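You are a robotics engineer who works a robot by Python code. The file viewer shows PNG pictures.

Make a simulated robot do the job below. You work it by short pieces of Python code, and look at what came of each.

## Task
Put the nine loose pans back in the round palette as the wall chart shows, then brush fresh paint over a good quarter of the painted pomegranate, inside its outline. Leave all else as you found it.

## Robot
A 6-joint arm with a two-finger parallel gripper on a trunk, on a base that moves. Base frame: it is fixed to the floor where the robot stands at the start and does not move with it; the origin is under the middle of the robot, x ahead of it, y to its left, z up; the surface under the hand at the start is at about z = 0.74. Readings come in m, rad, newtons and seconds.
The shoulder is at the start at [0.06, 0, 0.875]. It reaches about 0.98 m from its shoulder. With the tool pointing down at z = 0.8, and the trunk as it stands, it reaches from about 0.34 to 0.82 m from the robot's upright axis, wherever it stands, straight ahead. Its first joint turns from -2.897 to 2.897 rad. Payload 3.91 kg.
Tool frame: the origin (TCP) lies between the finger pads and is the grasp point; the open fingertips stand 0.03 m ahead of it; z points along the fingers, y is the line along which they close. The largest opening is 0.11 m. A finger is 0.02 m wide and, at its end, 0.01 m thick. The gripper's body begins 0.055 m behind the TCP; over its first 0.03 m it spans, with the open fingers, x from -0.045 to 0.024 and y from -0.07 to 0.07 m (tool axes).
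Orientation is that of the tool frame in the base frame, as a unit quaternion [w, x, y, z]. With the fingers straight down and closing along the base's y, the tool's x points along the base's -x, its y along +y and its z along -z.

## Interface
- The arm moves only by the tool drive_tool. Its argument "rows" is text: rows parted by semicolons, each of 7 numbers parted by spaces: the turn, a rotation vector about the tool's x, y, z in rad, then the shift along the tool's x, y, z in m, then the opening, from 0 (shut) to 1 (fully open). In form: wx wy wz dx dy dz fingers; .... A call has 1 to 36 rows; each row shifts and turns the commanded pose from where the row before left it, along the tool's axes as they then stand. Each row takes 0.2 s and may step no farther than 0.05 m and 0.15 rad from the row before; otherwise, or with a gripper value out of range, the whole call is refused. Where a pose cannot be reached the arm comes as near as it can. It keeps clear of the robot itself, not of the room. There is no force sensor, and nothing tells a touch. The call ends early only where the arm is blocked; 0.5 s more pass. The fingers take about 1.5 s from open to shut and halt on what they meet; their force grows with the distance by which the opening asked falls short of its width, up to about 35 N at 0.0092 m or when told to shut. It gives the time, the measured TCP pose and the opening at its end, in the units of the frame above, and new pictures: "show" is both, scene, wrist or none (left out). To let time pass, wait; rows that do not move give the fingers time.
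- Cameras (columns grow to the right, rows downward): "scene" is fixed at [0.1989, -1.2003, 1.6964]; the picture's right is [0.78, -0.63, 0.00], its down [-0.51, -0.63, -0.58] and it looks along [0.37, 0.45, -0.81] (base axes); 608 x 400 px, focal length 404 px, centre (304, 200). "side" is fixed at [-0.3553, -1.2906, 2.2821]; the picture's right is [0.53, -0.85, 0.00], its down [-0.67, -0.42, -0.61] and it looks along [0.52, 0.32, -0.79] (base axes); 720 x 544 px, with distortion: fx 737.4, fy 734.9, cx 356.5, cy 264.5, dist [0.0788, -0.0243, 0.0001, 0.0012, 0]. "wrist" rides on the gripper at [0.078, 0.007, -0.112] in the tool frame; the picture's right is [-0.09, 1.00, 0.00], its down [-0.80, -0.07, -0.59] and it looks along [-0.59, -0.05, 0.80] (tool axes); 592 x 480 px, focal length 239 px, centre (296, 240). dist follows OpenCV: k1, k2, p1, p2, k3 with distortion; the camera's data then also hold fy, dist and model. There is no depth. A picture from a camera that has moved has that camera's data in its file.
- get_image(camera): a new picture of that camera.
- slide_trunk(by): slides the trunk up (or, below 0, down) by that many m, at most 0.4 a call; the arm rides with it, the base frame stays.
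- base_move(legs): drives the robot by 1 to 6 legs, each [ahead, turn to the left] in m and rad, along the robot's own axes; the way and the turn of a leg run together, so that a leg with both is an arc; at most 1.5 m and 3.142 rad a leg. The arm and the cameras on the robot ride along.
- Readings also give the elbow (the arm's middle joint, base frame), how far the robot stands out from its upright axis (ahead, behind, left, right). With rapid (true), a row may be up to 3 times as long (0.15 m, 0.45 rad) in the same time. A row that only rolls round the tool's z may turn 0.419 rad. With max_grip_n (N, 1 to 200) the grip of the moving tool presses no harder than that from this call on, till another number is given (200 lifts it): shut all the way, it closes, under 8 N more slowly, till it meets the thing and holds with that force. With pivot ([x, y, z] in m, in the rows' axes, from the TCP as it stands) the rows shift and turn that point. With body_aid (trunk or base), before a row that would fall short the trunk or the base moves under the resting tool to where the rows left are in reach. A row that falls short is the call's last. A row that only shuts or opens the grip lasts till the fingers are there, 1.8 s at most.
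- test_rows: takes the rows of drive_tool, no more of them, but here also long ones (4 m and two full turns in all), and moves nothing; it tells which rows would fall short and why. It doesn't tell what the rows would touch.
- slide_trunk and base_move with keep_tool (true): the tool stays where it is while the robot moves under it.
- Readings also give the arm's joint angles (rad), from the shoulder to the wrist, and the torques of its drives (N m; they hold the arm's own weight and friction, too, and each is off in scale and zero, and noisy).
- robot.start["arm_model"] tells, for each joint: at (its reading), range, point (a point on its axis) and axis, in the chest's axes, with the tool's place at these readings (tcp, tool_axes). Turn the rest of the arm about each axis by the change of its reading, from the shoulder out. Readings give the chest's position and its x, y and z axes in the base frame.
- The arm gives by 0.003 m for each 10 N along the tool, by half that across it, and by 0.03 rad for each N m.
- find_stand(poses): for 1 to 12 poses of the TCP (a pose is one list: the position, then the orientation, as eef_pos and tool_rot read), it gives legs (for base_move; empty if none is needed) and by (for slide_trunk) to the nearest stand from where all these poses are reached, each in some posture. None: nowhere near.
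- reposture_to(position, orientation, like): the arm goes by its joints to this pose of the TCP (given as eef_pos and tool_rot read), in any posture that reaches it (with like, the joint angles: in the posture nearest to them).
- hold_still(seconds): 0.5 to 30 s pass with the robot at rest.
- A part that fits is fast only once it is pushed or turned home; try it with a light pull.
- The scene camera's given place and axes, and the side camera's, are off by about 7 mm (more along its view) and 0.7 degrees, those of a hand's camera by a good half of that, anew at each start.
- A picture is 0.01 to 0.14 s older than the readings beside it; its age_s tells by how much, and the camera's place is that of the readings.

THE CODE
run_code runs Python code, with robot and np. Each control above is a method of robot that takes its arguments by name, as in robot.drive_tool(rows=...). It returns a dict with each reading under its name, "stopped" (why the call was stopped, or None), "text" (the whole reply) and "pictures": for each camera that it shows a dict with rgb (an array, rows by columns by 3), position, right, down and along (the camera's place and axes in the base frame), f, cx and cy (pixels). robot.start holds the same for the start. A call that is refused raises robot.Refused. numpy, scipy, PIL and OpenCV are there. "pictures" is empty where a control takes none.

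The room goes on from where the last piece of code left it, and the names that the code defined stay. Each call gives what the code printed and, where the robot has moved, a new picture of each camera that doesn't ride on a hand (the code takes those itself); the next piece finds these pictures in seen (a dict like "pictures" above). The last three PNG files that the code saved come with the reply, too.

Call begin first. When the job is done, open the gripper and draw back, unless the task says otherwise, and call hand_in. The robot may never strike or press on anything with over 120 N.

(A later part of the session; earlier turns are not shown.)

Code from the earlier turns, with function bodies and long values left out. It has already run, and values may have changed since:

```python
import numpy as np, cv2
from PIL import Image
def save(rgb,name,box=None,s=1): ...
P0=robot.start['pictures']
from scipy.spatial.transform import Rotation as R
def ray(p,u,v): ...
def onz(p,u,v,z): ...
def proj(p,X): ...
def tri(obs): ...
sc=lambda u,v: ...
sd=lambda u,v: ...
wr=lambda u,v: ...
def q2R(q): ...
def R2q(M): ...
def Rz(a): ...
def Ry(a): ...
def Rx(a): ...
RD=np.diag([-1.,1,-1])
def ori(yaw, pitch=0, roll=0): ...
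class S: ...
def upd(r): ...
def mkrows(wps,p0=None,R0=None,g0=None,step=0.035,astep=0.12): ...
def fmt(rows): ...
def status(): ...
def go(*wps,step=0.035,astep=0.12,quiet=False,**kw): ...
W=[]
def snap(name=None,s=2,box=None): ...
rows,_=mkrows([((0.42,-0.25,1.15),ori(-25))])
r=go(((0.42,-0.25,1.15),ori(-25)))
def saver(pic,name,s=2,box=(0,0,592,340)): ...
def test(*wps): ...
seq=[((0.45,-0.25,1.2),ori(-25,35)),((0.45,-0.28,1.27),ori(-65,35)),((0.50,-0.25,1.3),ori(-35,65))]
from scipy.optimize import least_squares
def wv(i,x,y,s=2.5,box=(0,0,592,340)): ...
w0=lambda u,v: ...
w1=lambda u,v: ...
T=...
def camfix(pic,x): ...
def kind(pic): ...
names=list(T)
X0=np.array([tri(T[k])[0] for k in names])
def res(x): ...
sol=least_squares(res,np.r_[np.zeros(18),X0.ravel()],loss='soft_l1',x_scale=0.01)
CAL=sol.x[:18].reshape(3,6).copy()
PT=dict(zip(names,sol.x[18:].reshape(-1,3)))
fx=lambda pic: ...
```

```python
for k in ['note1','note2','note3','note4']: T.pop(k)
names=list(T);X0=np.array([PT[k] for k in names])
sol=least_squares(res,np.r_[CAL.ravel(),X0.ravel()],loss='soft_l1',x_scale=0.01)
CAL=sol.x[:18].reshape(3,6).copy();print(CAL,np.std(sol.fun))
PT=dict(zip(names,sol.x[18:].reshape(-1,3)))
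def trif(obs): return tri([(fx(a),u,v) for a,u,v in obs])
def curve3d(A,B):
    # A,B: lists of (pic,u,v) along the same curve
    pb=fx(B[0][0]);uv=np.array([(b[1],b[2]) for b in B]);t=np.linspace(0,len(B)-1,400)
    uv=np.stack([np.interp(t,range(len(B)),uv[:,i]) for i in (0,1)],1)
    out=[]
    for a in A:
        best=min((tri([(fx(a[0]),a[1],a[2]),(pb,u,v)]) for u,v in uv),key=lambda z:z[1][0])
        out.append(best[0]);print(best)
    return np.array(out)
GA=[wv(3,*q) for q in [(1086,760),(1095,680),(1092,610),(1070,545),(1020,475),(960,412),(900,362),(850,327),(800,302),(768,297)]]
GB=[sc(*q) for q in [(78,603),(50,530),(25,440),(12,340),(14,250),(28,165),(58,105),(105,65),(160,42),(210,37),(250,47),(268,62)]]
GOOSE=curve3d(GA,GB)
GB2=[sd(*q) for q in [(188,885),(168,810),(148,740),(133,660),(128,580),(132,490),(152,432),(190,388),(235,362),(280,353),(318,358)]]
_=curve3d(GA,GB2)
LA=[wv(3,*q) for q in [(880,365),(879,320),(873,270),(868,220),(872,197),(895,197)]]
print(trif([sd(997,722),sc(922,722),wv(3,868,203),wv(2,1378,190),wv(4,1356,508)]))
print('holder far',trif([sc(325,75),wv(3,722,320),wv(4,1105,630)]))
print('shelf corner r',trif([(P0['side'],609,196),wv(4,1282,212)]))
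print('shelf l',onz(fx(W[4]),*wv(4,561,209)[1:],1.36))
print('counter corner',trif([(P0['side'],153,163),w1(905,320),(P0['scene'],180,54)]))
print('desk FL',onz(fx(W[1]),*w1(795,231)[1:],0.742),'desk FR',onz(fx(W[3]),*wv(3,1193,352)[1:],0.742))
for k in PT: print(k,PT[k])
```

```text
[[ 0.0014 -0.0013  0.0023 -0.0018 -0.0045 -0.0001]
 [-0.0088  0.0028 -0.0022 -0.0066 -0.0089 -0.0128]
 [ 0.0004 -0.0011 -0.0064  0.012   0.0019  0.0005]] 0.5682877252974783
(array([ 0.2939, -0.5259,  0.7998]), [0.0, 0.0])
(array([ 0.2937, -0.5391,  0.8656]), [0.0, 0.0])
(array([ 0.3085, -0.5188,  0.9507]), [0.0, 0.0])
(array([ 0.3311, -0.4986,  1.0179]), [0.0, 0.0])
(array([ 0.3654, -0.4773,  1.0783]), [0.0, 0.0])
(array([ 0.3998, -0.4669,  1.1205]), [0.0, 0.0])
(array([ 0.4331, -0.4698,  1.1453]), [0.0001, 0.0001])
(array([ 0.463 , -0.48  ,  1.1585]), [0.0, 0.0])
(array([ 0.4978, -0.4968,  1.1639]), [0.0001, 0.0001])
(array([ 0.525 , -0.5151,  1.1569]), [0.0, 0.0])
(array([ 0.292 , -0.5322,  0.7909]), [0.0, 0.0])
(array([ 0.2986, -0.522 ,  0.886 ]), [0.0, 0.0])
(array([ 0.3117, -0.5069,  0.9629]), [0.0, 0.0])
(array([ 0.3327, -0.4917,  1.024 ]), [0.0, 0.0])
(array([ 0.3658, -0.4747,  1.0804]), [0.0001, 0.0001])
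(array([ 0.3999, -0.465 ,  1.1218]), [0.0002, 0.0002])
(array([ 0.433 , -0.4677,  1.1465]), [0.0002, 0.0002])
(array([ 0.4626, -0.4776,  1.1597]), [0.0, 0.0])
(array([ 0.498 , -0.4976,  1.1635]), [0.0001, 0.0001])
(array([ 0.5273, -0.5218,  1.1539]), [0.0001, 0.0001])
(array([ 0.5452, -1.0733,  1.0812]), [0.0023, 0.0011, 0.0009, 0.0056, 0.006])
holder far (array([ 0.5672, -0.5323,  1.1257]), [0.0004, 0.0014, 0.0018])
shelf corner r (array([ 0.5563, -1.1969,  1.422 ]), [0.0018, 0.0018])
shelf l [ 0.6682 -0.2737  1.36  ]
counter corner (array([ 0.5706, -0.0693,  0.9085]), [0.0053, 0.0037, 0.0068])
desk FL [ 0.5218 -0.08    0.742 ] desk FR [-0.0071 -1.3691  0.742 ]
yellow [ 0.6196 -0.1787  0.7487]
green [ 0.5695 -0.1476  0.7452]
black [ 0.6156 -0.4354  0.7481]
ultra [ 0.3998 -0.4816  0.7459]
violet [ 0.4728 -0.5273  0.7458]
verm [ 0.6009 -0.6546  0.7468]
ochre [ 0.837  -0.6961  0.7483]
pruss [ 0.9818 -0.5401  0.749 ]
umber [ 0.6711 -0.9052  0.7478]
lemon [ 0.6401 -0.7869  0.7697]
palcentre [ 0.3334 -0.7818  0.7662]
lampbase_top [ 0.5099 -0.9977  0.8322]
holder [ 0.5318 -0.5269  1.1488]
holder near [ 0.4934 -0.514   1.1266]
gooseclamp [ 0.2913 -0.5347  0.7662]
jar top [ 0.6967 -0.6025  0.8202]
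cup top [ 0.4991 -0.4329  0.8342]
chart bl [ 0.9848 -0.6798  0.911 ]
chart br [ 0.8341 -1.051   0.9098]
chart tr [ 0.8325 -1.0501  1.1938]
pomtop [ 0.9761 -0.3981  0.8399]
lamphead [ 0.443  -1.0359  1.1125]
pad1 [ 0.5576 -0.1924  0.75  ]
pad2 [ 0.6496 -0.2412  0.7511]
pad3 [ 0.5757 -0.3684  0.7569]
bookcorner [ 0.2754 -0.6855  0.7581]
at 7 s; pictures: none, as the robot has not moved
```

```python
AM=robot.start['arm_model'];AQ=np.array(AM['at']);APT=np.array(AM['point']);AAX=np.array(AM['axis']);ARG=np.array(AM['range'])
ATCP=np.array(AM['tcp']);ATR=np.array(AM['tool_axes']).T
def fk(q,cp,cR):
    Rc=cR.copy();t=np.array(cp,float);pts=[];axs=[]
    for i in range(7):
        pts.append(Rc@APT[i]+t);axs.append(Rc@AAX[i])
        if i==2: continue
        Ri=R.from_rotvec(AAX[i]/np.linalg.norm(AAX[i])*(q[i]-AQ[i])).as_matrix()
        t=t+Rc@(APT[i]-Ri@APT[i]);Rc=Rc@Ri
    return np.array(pts),np.array(axs),Rc@ATCP+t,Rc@ATR
def ik(p,Rt,q0,cp,cR):
    q=np.array(q0,float);idx=[0,1,3,4,5,6]
    for it in range(40):
        pts,axs,tp,tR=fk(q,cp,cR)
        e=np.r_[p-tp,R.from_matrix(Rt@tR.T).as_rotvec()*0.3]
        if np.linalg.norm(e)<1e-4: break
        J=np.array([np.r_[np.cross(axs[i],tp-pts[i]),axs[i]*0.3] for i in idx]).T
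        dq=np.linalg.solve(J.T@J+1e-4*np.eye(6),J.T@e);dq*=min(1,0.4/np.abs(dq).max())
        q[idx]+=dq;q=np.clip(q,ARG[:,0],ARG[:,1])
    return q,np.linalg.norm(e)
def chest(r=None):
    r=r or S.last;return np.array(r['chest position']),np.array(r['chest axes']).T
def spheres(q,cp,cR,g=1.0):
    pts,axs,tp,tR=fk(q,cp,cR);out=[];lab=[]
    def seg(a,b,r,n,l):
        for t in np.linspace(0,1,n): out.append(np.r_[a+(b-a)*t,r]);lab.append(l)
    seg(pts[0],pts[1],0.08,3,'shoulder');seg(pts[1],pts[3],0.065,9,'upper');seg(pts[3],pts[4],0.06,4,'elbow');seg(pts[4],pts[5],0.048,9,'fore')
    seg(pts[5]-axs[5]*0.02,pts[5]+axs[5]*0.02,0.055,3,'wrist');seg(pts[5],tp-tR[:,2]*0.11,0.048,4,'wrist2')
    tl=lambda x,y,z:tp+tR@np.array([x,y,z])
    for x in(-0.028,0.007):
        for z in(-0.072,-0.095): seg(tl(x,-0.055,z),tl(x,0.055,z),0.021,6,'body')
    seg(tl(0.08,-0.02,-0.122),tl(0.08,0.03,-0.122),0.025,3,'cam');seg(tl(0.04,0.0,-0.125),tl(0.06,0.0,-0.125),0.025,2,'cam')
    for s in(-1,1): seg(tl(0,s*(0.055*g+0.008),-0.05),tl(0,s*(0.055*g+0.006),0.02),0.012,6,'finger')
    return np.array(out),lab
def overlay(pic,sp,name,box=None,s=2):
    im=cv2.resize(pic['rgb'],None,fx=s,fy=s,interpolation=cv2.INTER_CUBIC);pp=fx(pic)
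    for x in sp:
        u,v=proj(pp,x[:3])[0];d=(x[:3]-pp['position'])@pp['along']
        if d>0.02 and abs(u)<3000 and abs(v)<3000: cv2.circle(im,(int(u*s),int(v*s)),int(x[3]/d*pp['f']*s),(0,255,0),1)
    save(im,name,None if box is None else tuple(int(b*s) for b in box))
sp,_=spheres(robot.start['joint angles'],*chest(robot.start))
overlay(P0['side'],sp,'a.png',(0,80,300,300),4);overlay(P0['scene'],sp,'b.png',(0,0,250,330),4)
print(fk(S.last['joint angles'],*chest())[2],S.mp)
UD=np.array([0.9263,-0.3768,0]);VD=np.array([0.3768,0.9263,0]);HD=-22.14
def D(u,v,z=0): return UD*u+VD*v+np.array([0,0,z])
def toD(p): p=np.array(p);return np.array([p[0]*UD[0]+p[1]*UD[1],p[0]*VD[0]+p[1]*VD[1],p[2] if len(p)>2 else 0])
for k in PT: print(k,toD(PT[k]))
print('legs',toD(trif([w0(668,262),w1(657,212)])[0]),toD(onz(fx(W[1]),*w1(160,292)[1:],0)),toD(onz(fx(W[1]),*w1(657,212)[1:],0)))
print('base corner',trif([w1(575,48),(P0['scene'],164,243),(P0['side'],155,410)]))
```

```text
[ 0.5001 -0.2488  1.3017] [ 0.5003 -0.2501  1.3013]
yellow [0.6413 0.068  0.7487]
green [0.5832 0.0778 0.7452]
black [ 0.7343 -0.1713  0.7481]
ultra [ 0.5518 -0.2955  0.7459]
violet [ 0.6367 -0.3103  0.7458]
verm [ 0.8033 -0.3799  0.7468]
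ochre [ 1.0376 -0.3294  0.7483]
pruss [ 1.113  -0.1304  0.749 ]
umber [ 0.9627 -0.5856  0.7478]
lemon [ 0.8894 -0.4877  0.7697]
palcentre [ 0.6035 -0.5986  0.7662]
lampbase_top [ 0.8483 -0.732   0.8322]
holder [ 0.6911 -0.2877  1.1488]
holder near [ 0.6507 -0.2902  1.1266]
gooseclamp [ 0.4714 -0.3855  0.7662]
jar top [ 0.8724 -0.2956  0.8202]
cup top [ 0.6254 -0.213   0.8342]
chart bl [ 1.1684 -0.2586  0.911 ]
chart br [ 1.1686 -0.6592  0.9098]
chart tr [ 1.1668 -0.659   1.1938]
pomtop [ 1.0542 -0.001   0.8399]
lamphead [ 0.8006 -0.7926  1.1125]
pad1 [0.589  0.0319 0.75  ]
pad2 [0.6926 0.0213 0.7511]
pad3 [ 0.6721 -0.1244  0.7569]
bookcorner [ 0.5134 -0.5312  0.7581]
legs [ 0.5989  0.0669 -0.091 ] [ 0.5777 -1.208   0.    ] [0.58   0.0599 0.    ]
base corner (array([ 0.236 , -0.1782,  0.1829]), [0.0068, 0.0148, 0.0156])
at 7 s; pictures: a.png, b.png
```

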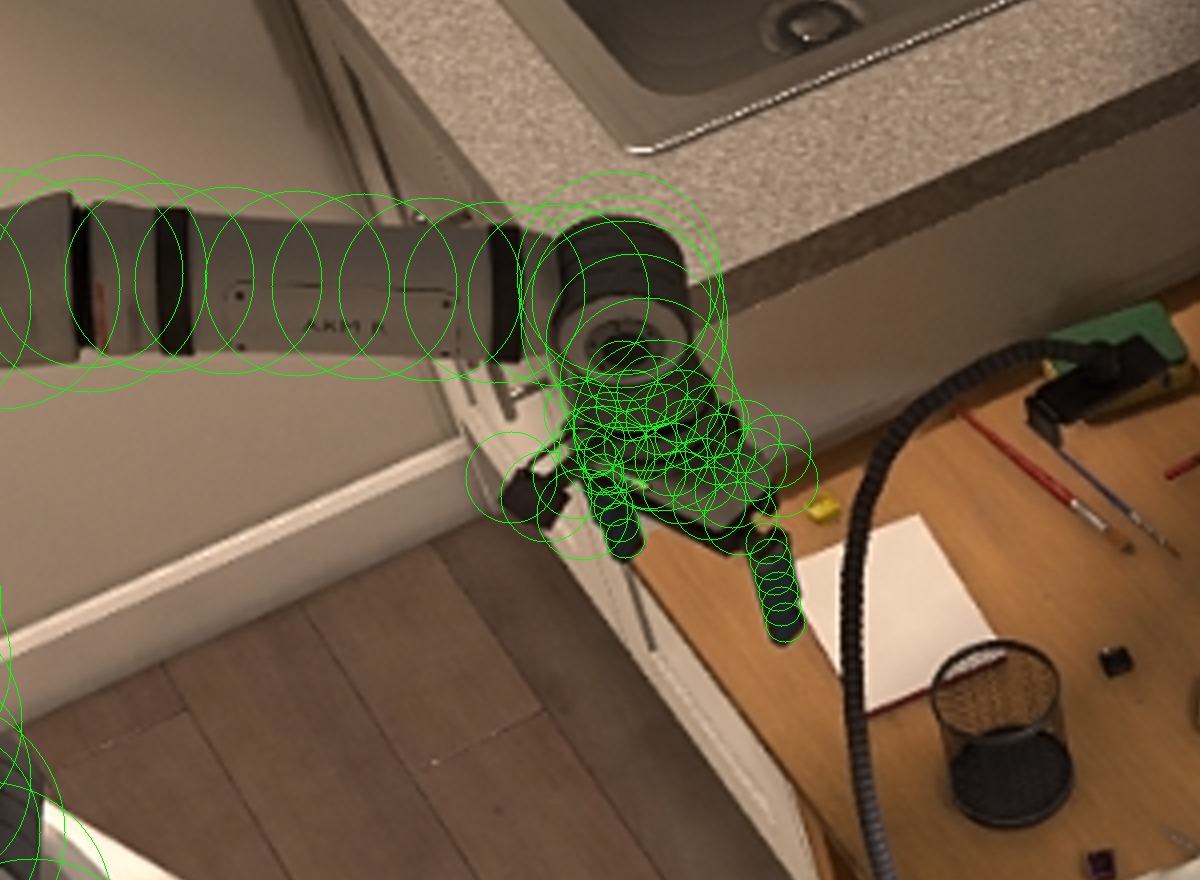

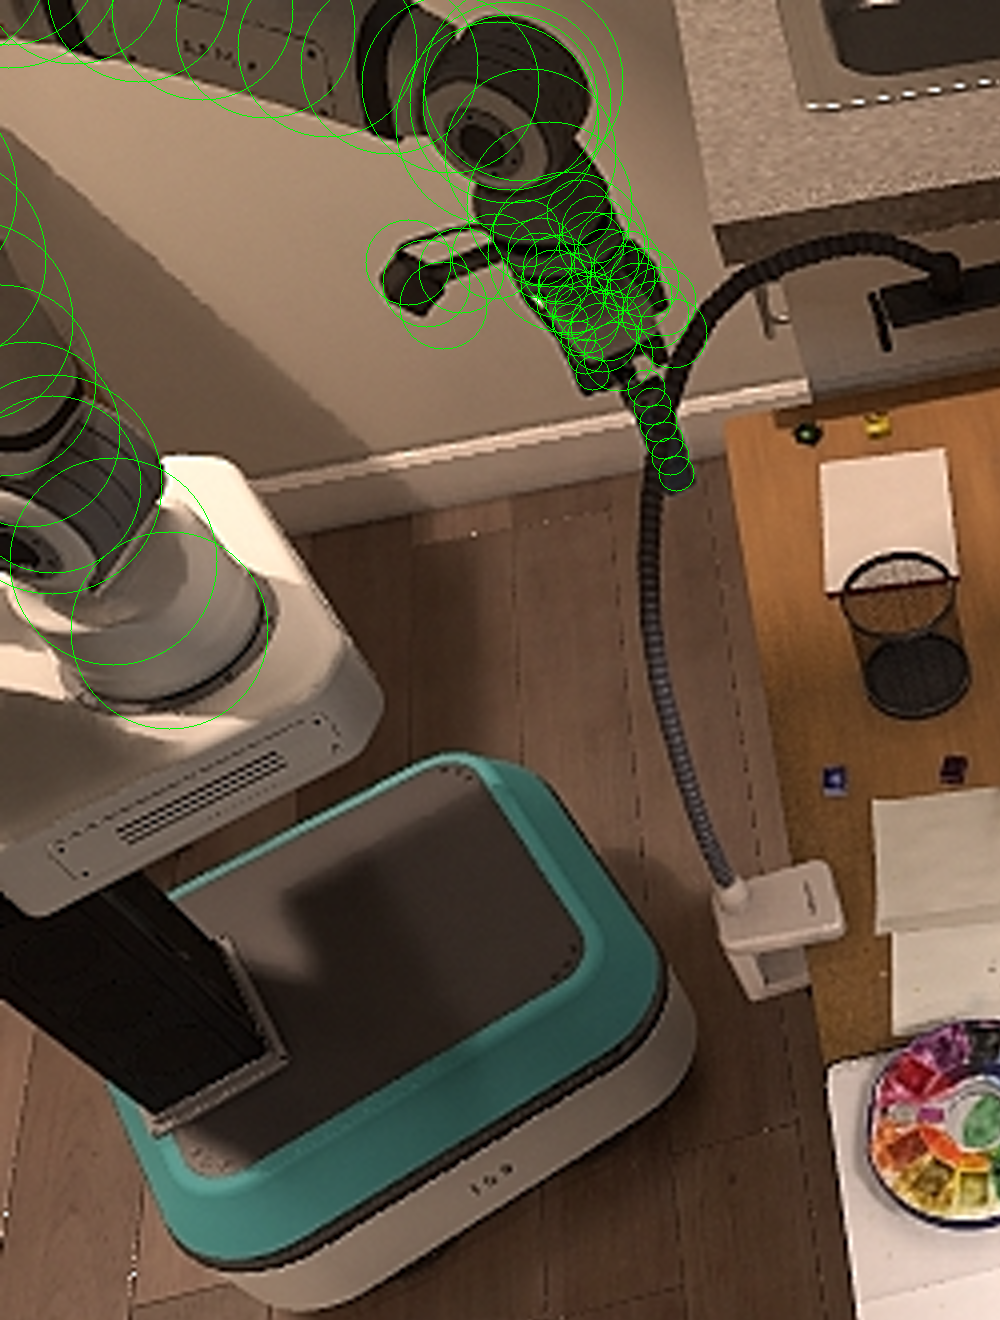

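```python
GD=np.array([toD(g) for g in GOOSE]);GD[1]=toD([0.2986,-0.522,0.886]);GD[2]=toD([0.3117,-0.509,0.9629])
GD=np.vstack([[0.4714,-0.3855,0.76],GD])
def dseg(P,a,b):
    a=np.array(a);b=np.array(b);t=np.clip(((P-a)@(b-a))/((b-a)@(b-a)),0,1);return np.linalg.norm(P-a-t[:,None]*(b-a),axis=1)
def dpoly(P,L): return np.min([dseg(P,L[i],L[i+1]) for i in range(len(L)-1)],0)
def dbox(P,lo,hi):
    d=np.maximum(np.array(lo)-P,P-np.array(hi));return np.linalg.norm(np.maximum(d,0),axis=1)+np.minimum(d.max(1),0)
def dcyl(P,c,r,z1,z0=0.7):
    a=np.hypot(P[:,0]-c[0],P[:,1]-c[1])-r;b=np.maximum(P[:,2]-z1,z0-P[:,2]);return np.hypot(np.maximum(a,0),np.maximum(b,0))+np.minimum(np.maximum(a,b),0)
OBS={'desk':lambda P:dbox(P,(0.513,-1.27,0.7),(1.17,0.125,0.741)),
'wall':lambda P:1.168-P[:,0],
'counter':lambda P:dbox(P,(0.545,0.145,0),(1.17,1,0.912)),
'shelf':lambda P:dbox(P,(0.96,-0.91,1.38),(1.17,0.02,1.7)),
'brack':lambda P:np.minimum(dbox(P,(1.02,-0.16,1.2),(1.17,-0.09,1.4)),dbox(P,(1.02,-0.82,1.2),(1.17,-0.74,1.4))),
'goose':lambda P:dpoly(P,GD)-0.009,
'holder':lambda P:dbox(P,(0.645,-0.305,1.112),(0.732,-0.265,1.16)),
'clamp':lambda P:dbox(P,(0.455,-0.41,0.66),(0.545,-0.355,0.775)),
'cup':lambda P:dcyl(P,(0.6254,-0.213),0.042,0.837),
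'jar':lambda P:dcyl(P,(0.8724,-0.2956),0.042,0.832),
'lemon':lambda P:dseg(P,(0.875,-0.487,0.77),(0.90,-0.487,0.77))-0.032,
'pom':lambda P:np.minimum(dcyl(P,(1.054,-0.001),0.045,0.842),dcyl(P,(1.054,-0.001),0.08,0.765)),
'lampbase':lambda P:dcyl(P,(0.8483,-0.732),0.062,0.836),
'lampneck':lambda P:dpoly(P,[(0.848,-0.732,0.83),(0.865,-0.745,0.92),(0.905,-0.78,1.04),(0.909,-0.788,1.085),(0.88,-0.79,1.105),(0.83,-0.79,1.11)])-0.015,
'lamphead':lambda P:dcyl(P,(0.80,-0.7926),0.055,1.135,1.08),
'book':lambda P:dbox(P,(0.51,-0.87,0.7),(0.78,-0.51,0.762)),
'palette':lambda P:np.minimum(dcyl(P,(0.6035,-0.5986),0.07,0.778),dcyl(P,(0.735,-0.62),0.07,0.785)),
}
def clear(q,cp,cR,g=1.0,skipf=('desk','book','palette')):
    sp,lab=spheres(q,cp,cR,g);P=np.stack([sp[:,:3]@UD,sp[:,:3]@VD,sp[:,2]],1);isf=np.array([l=='finger' for l in lab]);out=[]
    for k,f in OBS.items():
        d=f(P)-sp[:,3]
        if k in skipf: d=np.where(isf,9,d)
        i=d.argmin();out.append((round(float(d[i]),3),k,lab[i]))
    return sorted(out)
def check(*wps,cpR=None,q0=None,p0=None,R0=None,g0=None,verbose=True):
    cp,cR=cpR or chest();q=np.array(S.last['joint angles'] if q0 is None else q0,float)
    rows,poses=mkrows(wps,p0=p0,R0=R0,g0=g0,step=0.02,astep=0.08);best={};emax=0;dq=0;m5=9
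    for p_,R_,g in poses:
        q2,e=ik(p_,R_,q,cp,cR);emax=max(emax,e);dq=max(dq,np.abs(q2-q).max());q=q2;m5=min(m5,abs(q[5]+0.0))
        for d,k,l in clear(q,cp,cR,g):
            if k not in best or d<best[k][0]: best[k]=(d,k,l)
    b=sorted(best.values())
    if verbose: print('clear',b[:4],'ikerr %.4f maxdq %.2f'%(emax,dq),'qend',np.round(q,2))
    return b[0][0],emax,dq,q
def sgo(*wps,margin=0.015,**kw):
    d,e,dq,q=check(*wps)
    if d<margin or e>0.002 or dq>0.45: raise RuntimeError('unsafe')
    return go(*wps,**kw)
def oD(yaw,pitch=0,roll=0): return ori(HD+yaw,pitch,roll)
def basepose():
    cp,cR=chest();d=toD(cp);return d[0],d[1],np.degrees(np.arctan2(cR[1,0],cR[0,0]))-HD
def bmove(legs,**kw):
    r=robot.base_move(legs=[[float(a),float(np.radians(b))] for a,b in legs],**kw);upd(r);S.p=S.mp.copy();S.R=S.mR.copy()
    print('base',np.round(basepose(),4),r['robot x, y, heading'],'stop',r['stopped'],'tcpD',toD(S.mp));return r
def trunk(by,**kw):
    r=robot.slide_trunk(by=float(by),**kw);upd(r);S.p=S.mp.copy();S.R=S.mR.copy();print('chest',r['chest position'],'stop',r['stopped'],'tcpD',toD(S.mp));return r
sgo(((0.45,-0.05,1.27),ori(-5,15)))
print(basepose())
r=bmove([(0,-77.1)])
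print(r['text'])
r=bmove([(0.38,0),(0,-35)])
```

```text
clear [(0.205, 'goose', 'finger'), (0.221, 'holder', 'finger'), (0.342, 'counter', 'finger'), (0.377, 'desk', 'shoulder')] ikerr 0.0000 maxdq 0.09 qend [ 0.13 -0.04  0.    1.17  0.01  1.75 -0.04]
t 8.8 pos [ 0.4491 -0.0501  1.272 ] err mm [-0.9 -0.1  2. ] rot err [-0.0004  0.0007 -0.0016] open 0.1102 q [0.133, -0.04, 0.0, 1.168, 0.01, 1.752, -0.04] stop None
(np.float64(-7.536000000000001e-05), np.float64(0.00018526), np.float64(22.14572957793221))
base [  0.0101   0.006  -52.8551] [0.0072, 0.0057, -1.309] stop None tcpD [ 0.2417 -0.383   1.2704]
time: 12.6
eef_pos: [0.0796, -0.4459, 1.2704]
tool_rot: [0.1, 0.638, 0.759, -0.084]
opening: 0.1102
joint angles: [0.134, -0.04, 0.0, 1.168, 0.012, 1.752, -0.04]
joint torques: [0.14, -8.65, 0.4, -6.93, -0.06, -0.32, 0.04]
elbow: [0.027, -0.0787, 1.2756]
trunk travel left (down, up): [-0.3, 0.31]
robot x, y, heading: [0.0072, 0.0057, -1.309]
stands out: [0.48, 0.26, 0.263, 0.263]
chest position: [0.0116, 0.0018, 0.8753]
chest axes: [[0.2589, -0.9659, -0.0004], [0.9659, 0.2589, 0.0], [0.0001, -0.0003, 1.0]]
base [  0.2372  -0.2966 -59.6675] [0.1062, -0.3654, -1.426] stop stopped in leg 2: the robot was blocked (the scanner: something stands in the base's way); the commanded pose is now the measured one tcpD [ 0.4213 -0.7106  1.2709]
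at 19 s; pictures: scene, side
```

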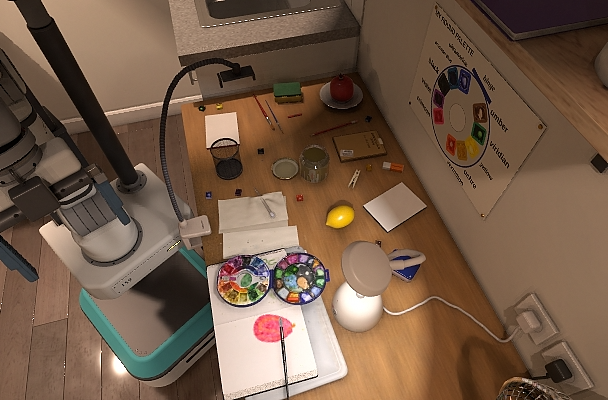

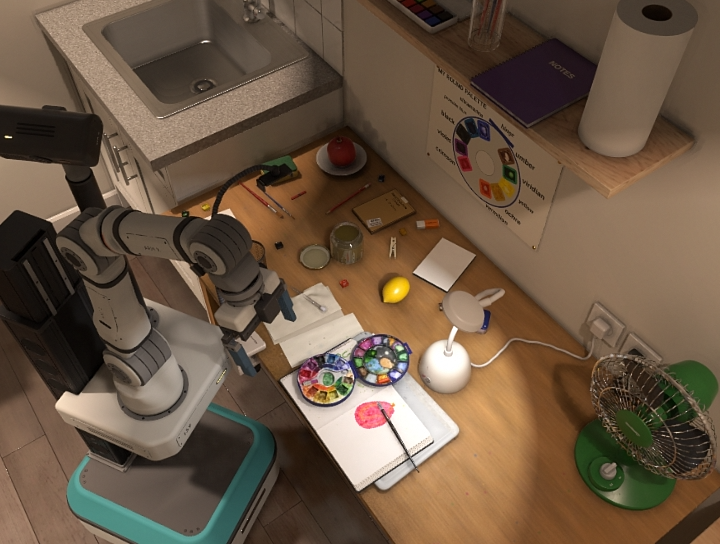

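```python
print(seen.keys(),S.last['text'])
save(seen['scene']['rgb'],'a.png',(0,0,300,400),3)
save(seen['side']['rgb'],'b.png',(0,90,320,544),3)
A1=dict(seen)
```

```text
dict_keys(['scene', 'side']) time: 18.6
eef_pos: [0.1225, -0.817, 1.2709]
tool_rot: [0.095, 0.682, 0.719, -0.089]
opening: 0.1102
joint angles: [0.134, -0.04, 0.0, 1.169, 0.012, 1.752, -0.04]
joint torques: [-0.03, -8.87, 0.19, -7.38, 0.02, -0.29, 0.02]
elbow: [0.1187, -0.4461, 1.2771]
trunk travel left (down, up): [-0.3, 0.31]
robot x, y, heading: [0.1062, -0.3654, -1.426]
stands out: [0.479, 0.26, 0.263, 0.263]
chest position: [0.108, -0.3641, 0.8749]
chest axes: [[0.1425, -0.9898, 0.0], [0.9898, 0.1425, 0.0], [0.0, 0.0, 1.0]]
stopped in leg 2: the robot was blocked (the scanner: something stands in the base's way); the commanded pose is now the measured one
at 19 s; pictures: a.png, b.png
```

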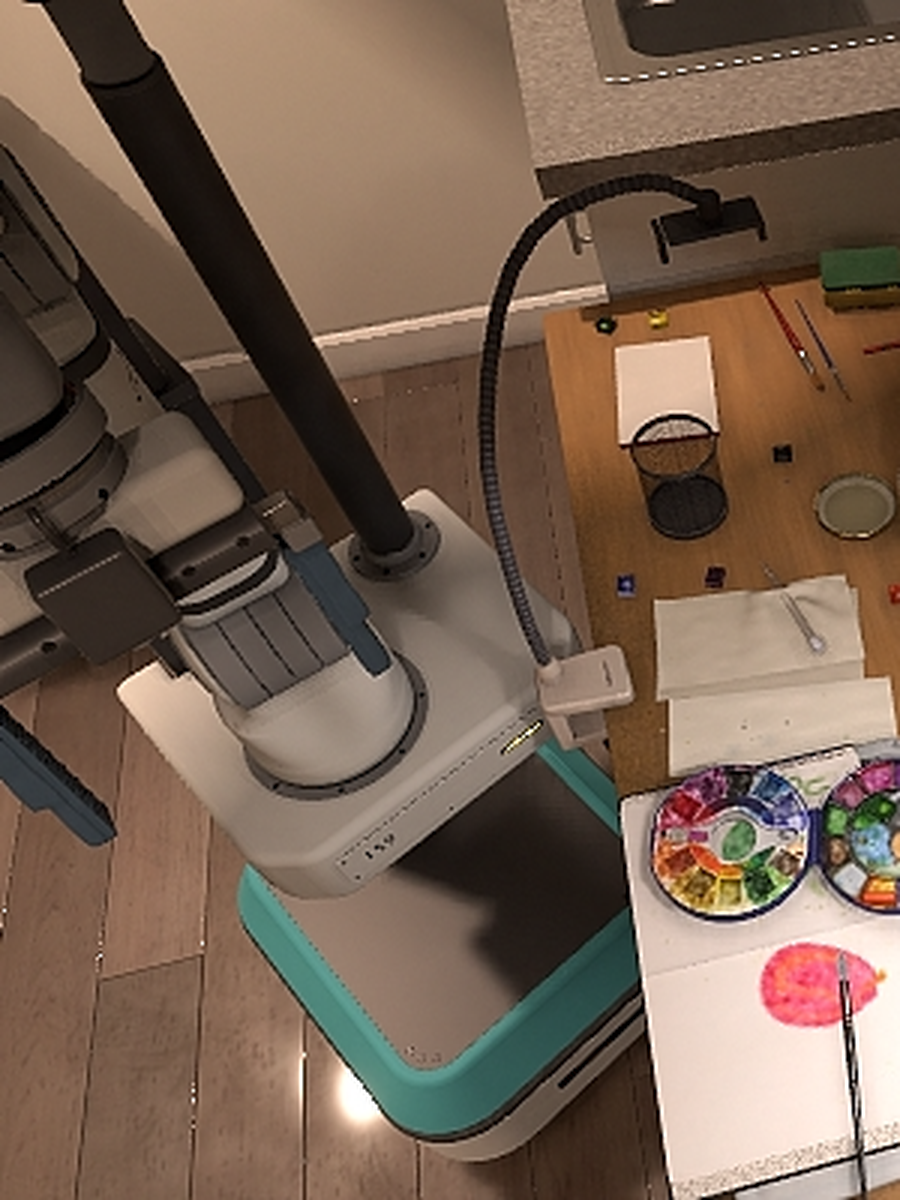

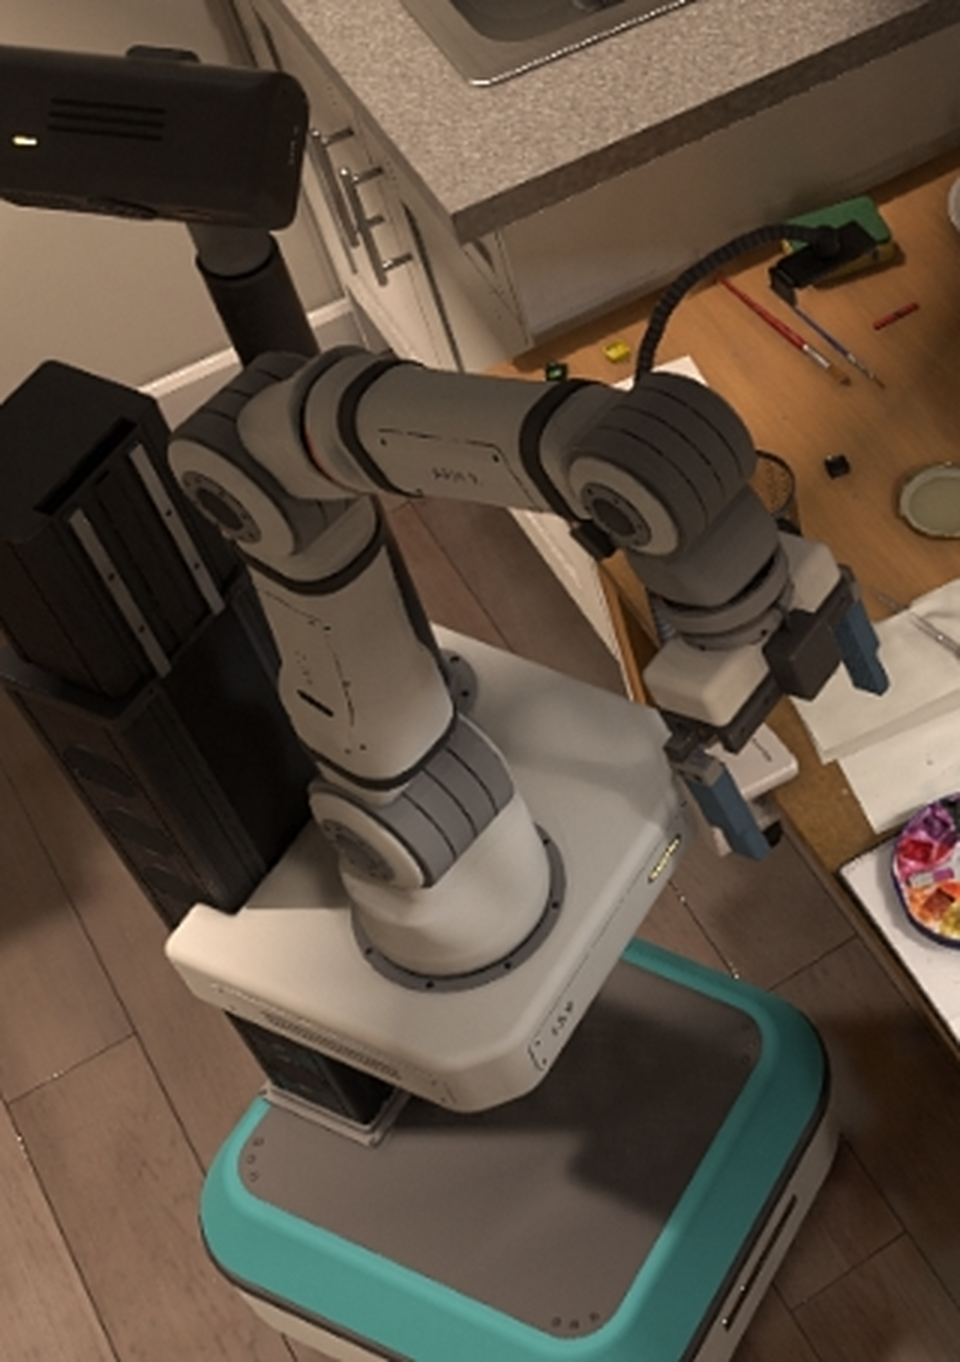

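```python
cp,cR=chest()
s1=lambda u,v:(A1['scene'],u/3,v/3);s2=lambda u,v:(A1['side'],u/3,90+v/3)
X,e=trif([s1(118,688),s2(165,945)]);print('rear right',cR.T@(X-cp),e)
X,e=trif([s1(522,737),s2(664,860)]);print('led',cR.T@(X-cp),e)
for n,q in dict(rl=(425,490),fl1=(570,625),fl2=(545,700),fr1=(250,865),fr2=(320,870),mast=(393,545)).items():
    X=onz(fx(A1['scene']),q[0]/3,q[1]/3,0.715);print(n,cR.T@(X-cp),toD(X))
for n,q in dict(a=(660,712),b=(678,790),c=(520,1060),d=(450,1070)).items():
    X=onz(fx(A1['side']),q[0]/3,90+q[1]/3,0.715);print(n,cR.T@(X-cp),toD(X))
print('clamp',[toD(trif(o)[0]) for o in ([w0(152,82),sc(75,650),sd(200,925)],[w0(268,240),sc(160,578),sd(247,841)],[w0(165,215),sc(178,635),sd(287,885)])])
d=np.abs(A1['scene']['rgb'].astype(int)-P0['scene']['rgb'].astype(int)).clip(0,80)*3
save(d,'a.png',(120,40,420,400),3)
```

```text
rear right [-0.1253 -0.1262 -0.1685] [0.0011, 0.0011]
led [ 0.1727  0.113  -0.2091] [0.0005, 0.0005]
rl [-0.116   0.2122 -0.1599] [ 0.3618 -0.0893  0.715 ]
fl1 [ 0.1354  0.2126 -0.1599] [ 0.4891 -0.3061  0.715 ]
fl2 [ 0.1871  0.1444 -0.1599] [ 0.4564 -0.3851  0.715 ]
fr1 [ 0.1376 -0.1297 -0.1599] [ 0.1948 -0.4809  0.715 ]
fr2 [ 0.1853 -0.0906 -0.1599] [ 0.2526 -0.5022  0.715 ]
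mast [-0.0763  0.1478 -0.1599] [ 0.3263 -0.1561  0.715 ]
a [ 0.1178  0.2134 -0.1599] [ 0.4809 -0.2905  0.715 ]
b [ 0.1707  0.1528 -0.1599] [ 0.4553 -0.3668  0.715 ]
c [ 0.1826 -0.1005 -0.1599] [ 0.2427 -0.5049  0.715 ]
d [ 0.1391 -0.128  -0.1599] [ 0.1969 -0.4813  0.715 ]
clamp [array([ 0.4628, -0.4186,  0.755 ]), array([ 0.5343, -0.3669,  0.7489]), array([ 0.5383, -0.4266,  0.7537])]
at 19 s; pictures: a.png
```

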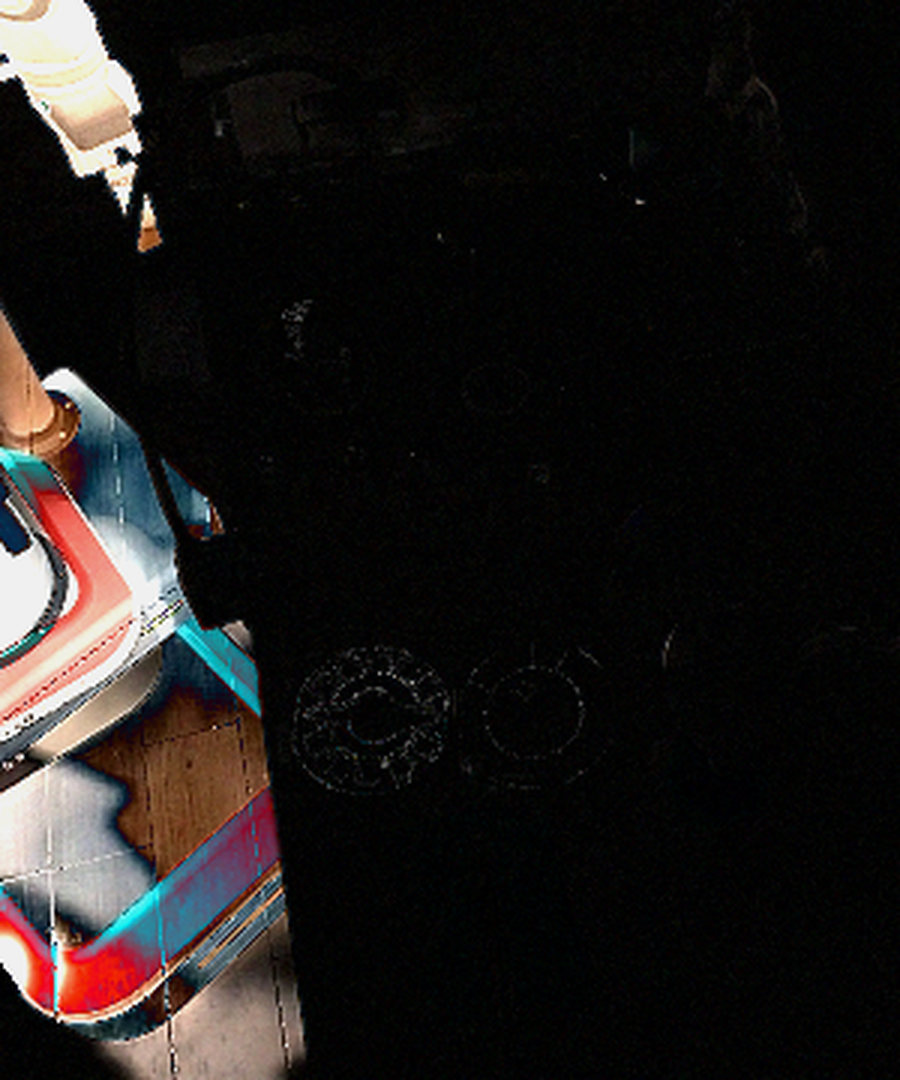

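```python
OBS['clamp']=lambda P:dbox(P,(0.45,-0.43,0.66),(0.545,-0.355,0.775))
r=bmove([(-0.30,0)])
u,v,h=basepose()
tu,tv=0.225,-0.60
hd=np.degrees(np.arctan2(v-tv,u-tu));print(hd)
r=bmove([(0,hd-h)])
u,v,h=basepose()
hd=np.degrees(np.arctan2(v-tv,u-tu));print(hd,h)
r=bmove([(0,hd-h)]) if abs(hd-h)>1 else r
```

```text
base [  0.092   -0.0414 -59.2445] [0.0687, -0.0722, -1.421] stop None tcpD [ 0.2791 -0.4524  1.2691]
103.39461757899866
base [  0.1088  -0.0397 103.826 ] [0.0903, -0.0752, 1.428] stop None tcpD [0.0488 0.4081 1.2712]
101.71798979900437 103.82596449158815
base [  0.1084  -0.0399 102.1314] [0.087, -0.081, 1.396] stop None tcpD [0.0613 0.4099 1.2708]
at 30 s; pictures: scene, side
```

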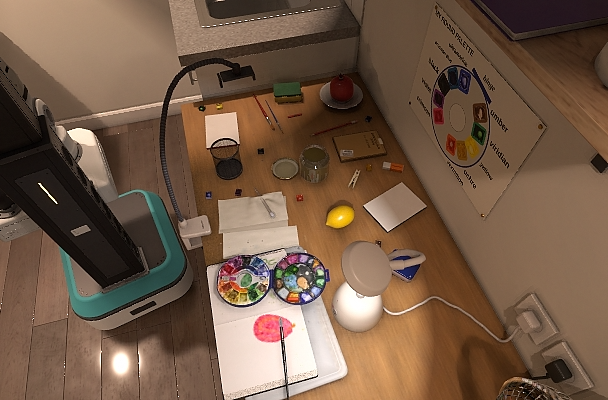

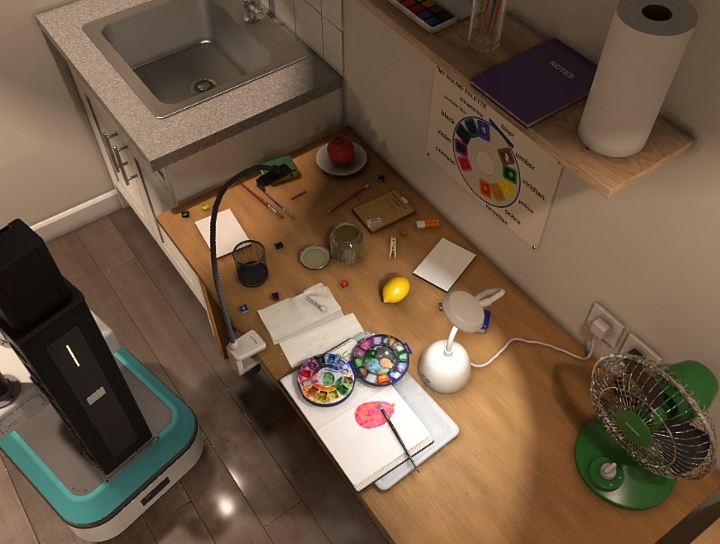

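```python
r=bmove([(-0.573,0)])
u,v,h=basepose()
r=bmove([(0,90-h)])
u,v,h=basepose()
r=bmove([(-0.72-v,0)])
print(r['text'])
```

```text
base [  0.2293  -0.5976 102.689 ] [-0.0143, -0.6367, 1.405] stop None tcpD [ 0.1779 -0.1484  1.2716]
base [ 0.227  -0.5975 90.5907] [-0.0147, -0.638, 1.195] stop None tcpD [ 0.2721 -0.149   1.2715]
base [ 0.2284 -0.7212 90.8121] [-0.0566, -0.754, 1.203] stop None tcpD [ 0.2713 -0.2733  1.2713]
time: 37.0
eef_pos: [0.1483, -0.3554, 1.2713]
tool_rot: [0.111, -0.522, 0.843, 0.068]
opening: 0.1102
joint angles: [0.131, -0.04, 0.0, 1.168, 0.01, 1.752, -0.037]
joint torques: [0.47, -8.16, 0.16, -7.64, 0.01, -0.26, 0.04]
elbow: [-0.0302, -0.6821, 1.2761]
trunk travel left (down, up): [-0.3, 0.31]
robot x, y, heading: [-0.0566, -0.754, 1.203]
stands out: [0.479, 0.26, 0.263, 0.263]
chest position: [-0.0602, -0.7541, 0.8757]
chest axes: [[0.3637, 0.9315, -0.0002], [-0.9315, 0.3637, 0.0], [0.0001, 0.0002, 1.0]]
at 37 s; pictures: scene, side
```

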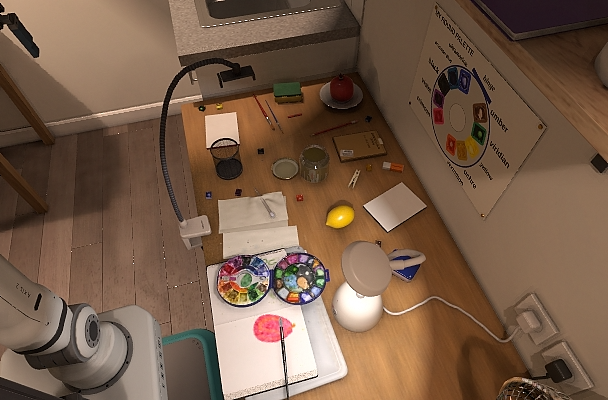

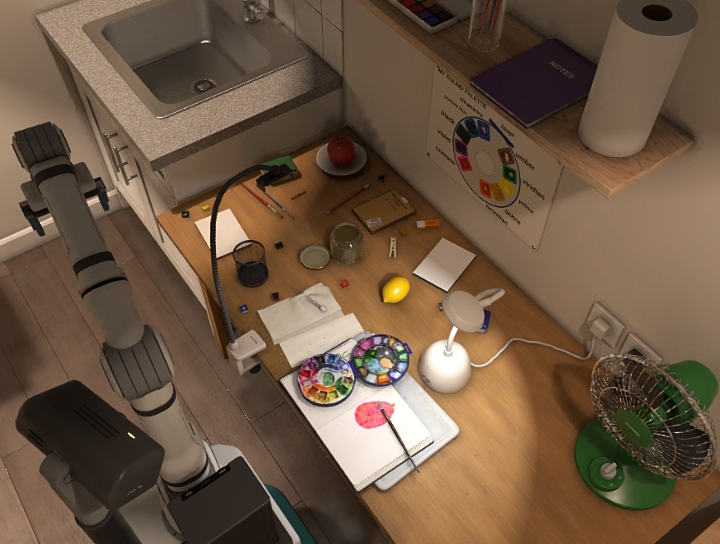

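```python
A2=dict(seen)
for q in [(50,143),(42,212)]: print(toD(onz(fx(A2['scene']),*q,0)))
save(np.hstack([P0['scene']['rgb'][:260,:120],A1['scene']['rgb'][:260,:120],A2['scene']['rgb'][:260,:120]]),'c.png',s=3)
sgo((D(0.5,-0.36,1.30),oD(45,10)),(D(0.62,-0.6,1.27),oD(0,0)),(D(0.64,-0.62,1.0),oD(0,5)))
saver(snap(),'a.png',2.5)
sgo((D(0.645,-0.61,0.86),oD(0,5)))
saver(snap(),'b.png',2.5)
```

```text
[-0.3276  0.9027  0.    ]
[-0.3317  0.4107 -0.    ]
clear [(0.106, 'lamphead', 'body'), (0.157, 'goose', 'finger'), (0.17, 'lampneck', 'body'), (0.171, 'holder', 'finger')] ikerr 0.0195 maxdq 0.11 qend [ 1.48 -0.01  0.    1.88 -0.01  1.19  0.11]
Traceback (most recent call last):
  File "code13", line 5, in <module>
    sgo((D(0.5,-0.36,1.30),oD(45,10)),(D(0.62,-0.6,1.27),oD(0,0)),(D(0.64,-0.62,1.0),oD(0,5)))
    ~~~^^^^^^^^^^^^^^^^^^^^^^^^^^^^^^^^^^^^^^^^^^^^^^^^^^^^^^^^^^^^^^^^^^^^^^^^^^^^^^^^^^^^^^^
  File "code8", line 48, in sgo
    if d<margin or e>0.002 or dq>0.45: raise RuntimeError('unsafe')
                                       ^^^^^^^^^^^^^^^^^^^^^^^^^^^^
RuntimeError: unsafe
at 37 s; pictures: c.png
```

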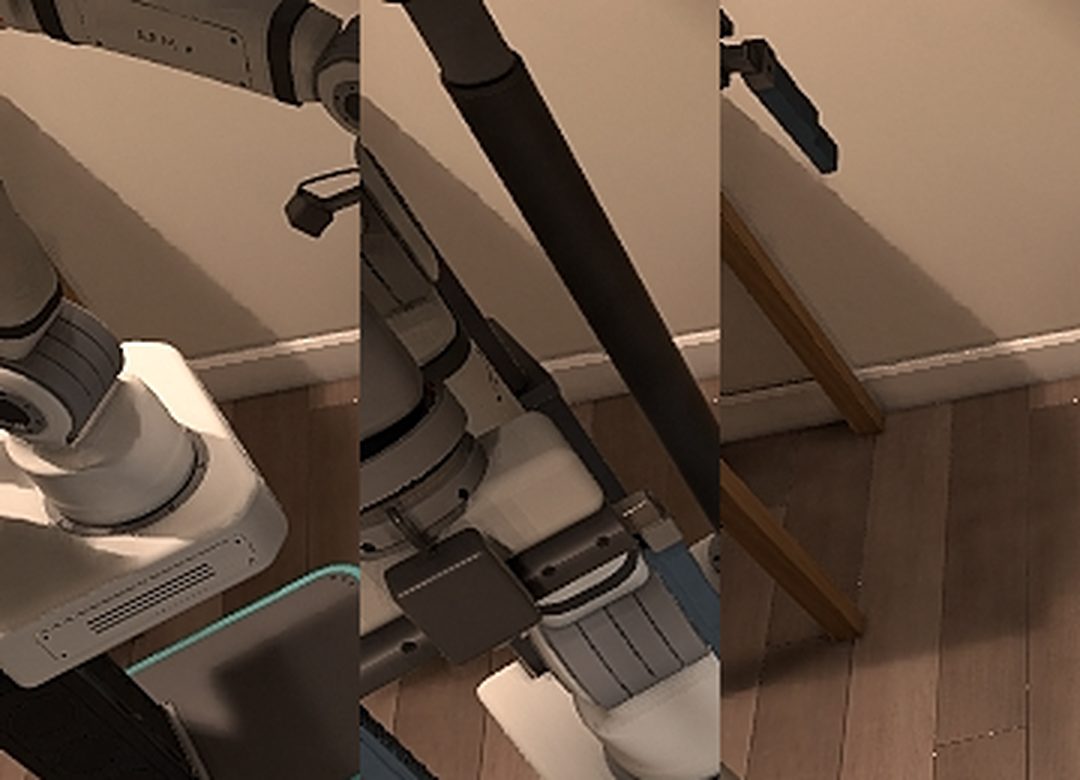

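```python
sgo((D(0.5,-0.36,1.29),oD(45,20)),(D(0.62,-0.6,1.25),oD(0,20)),(D(0.64,-0.62,1.0),oD(0,5)))
saver(snap(),'a.png',2.5)
sgo((D(0.645,-0.61,0.86),oD(0,5)))
saver(snap(),'b.png',2.5)
```

```text
clear [(0.106, 'lamphead', 'body'), (0.145, 'goose', 'finger'), (0.163, 'holder', 'finger'), (0.17, 'lampneck', 'body')] ikerr 0.0000 maxdq 0.06 qend [ 1.48 -0.01  0.    1.88 -0.01  1.19  0.11]
t 42.3 pos [ 0.3615 -0.8141  0.9995] err mm [ 2.284  1.358 -0.5  ] rot err [0.0054 0.0027 0.    ] open 0.1102 q [1.473, -0.01, 0.0, 1.878, -0.007, 1.189, 0.113] stop None
W 5
clear [(0.107, 'lamphead', 'body'), (0.128, 'palette', 'body'), (0.137, 'lampbase', 'finger'), (0.148, 'book', 'body')] ikerr 0.0000 maxdq 0.05 qend [ 1.46  0.14  0.    2.11 -0.02  0.81  0.14]
t 43.7 pos [ 0.3711 -0.8064  0.8595] err mm [ 3.4845  1.679  -0.5   ] rot err [0.005  0.0007 0.0001] open 0.1102 q [1.45, 0.138, 0.0, 2.108, -0.012, 0.81, 0.141] stop None
W 6
at 44 s; pictures: scene, side, a.png, b.png
```

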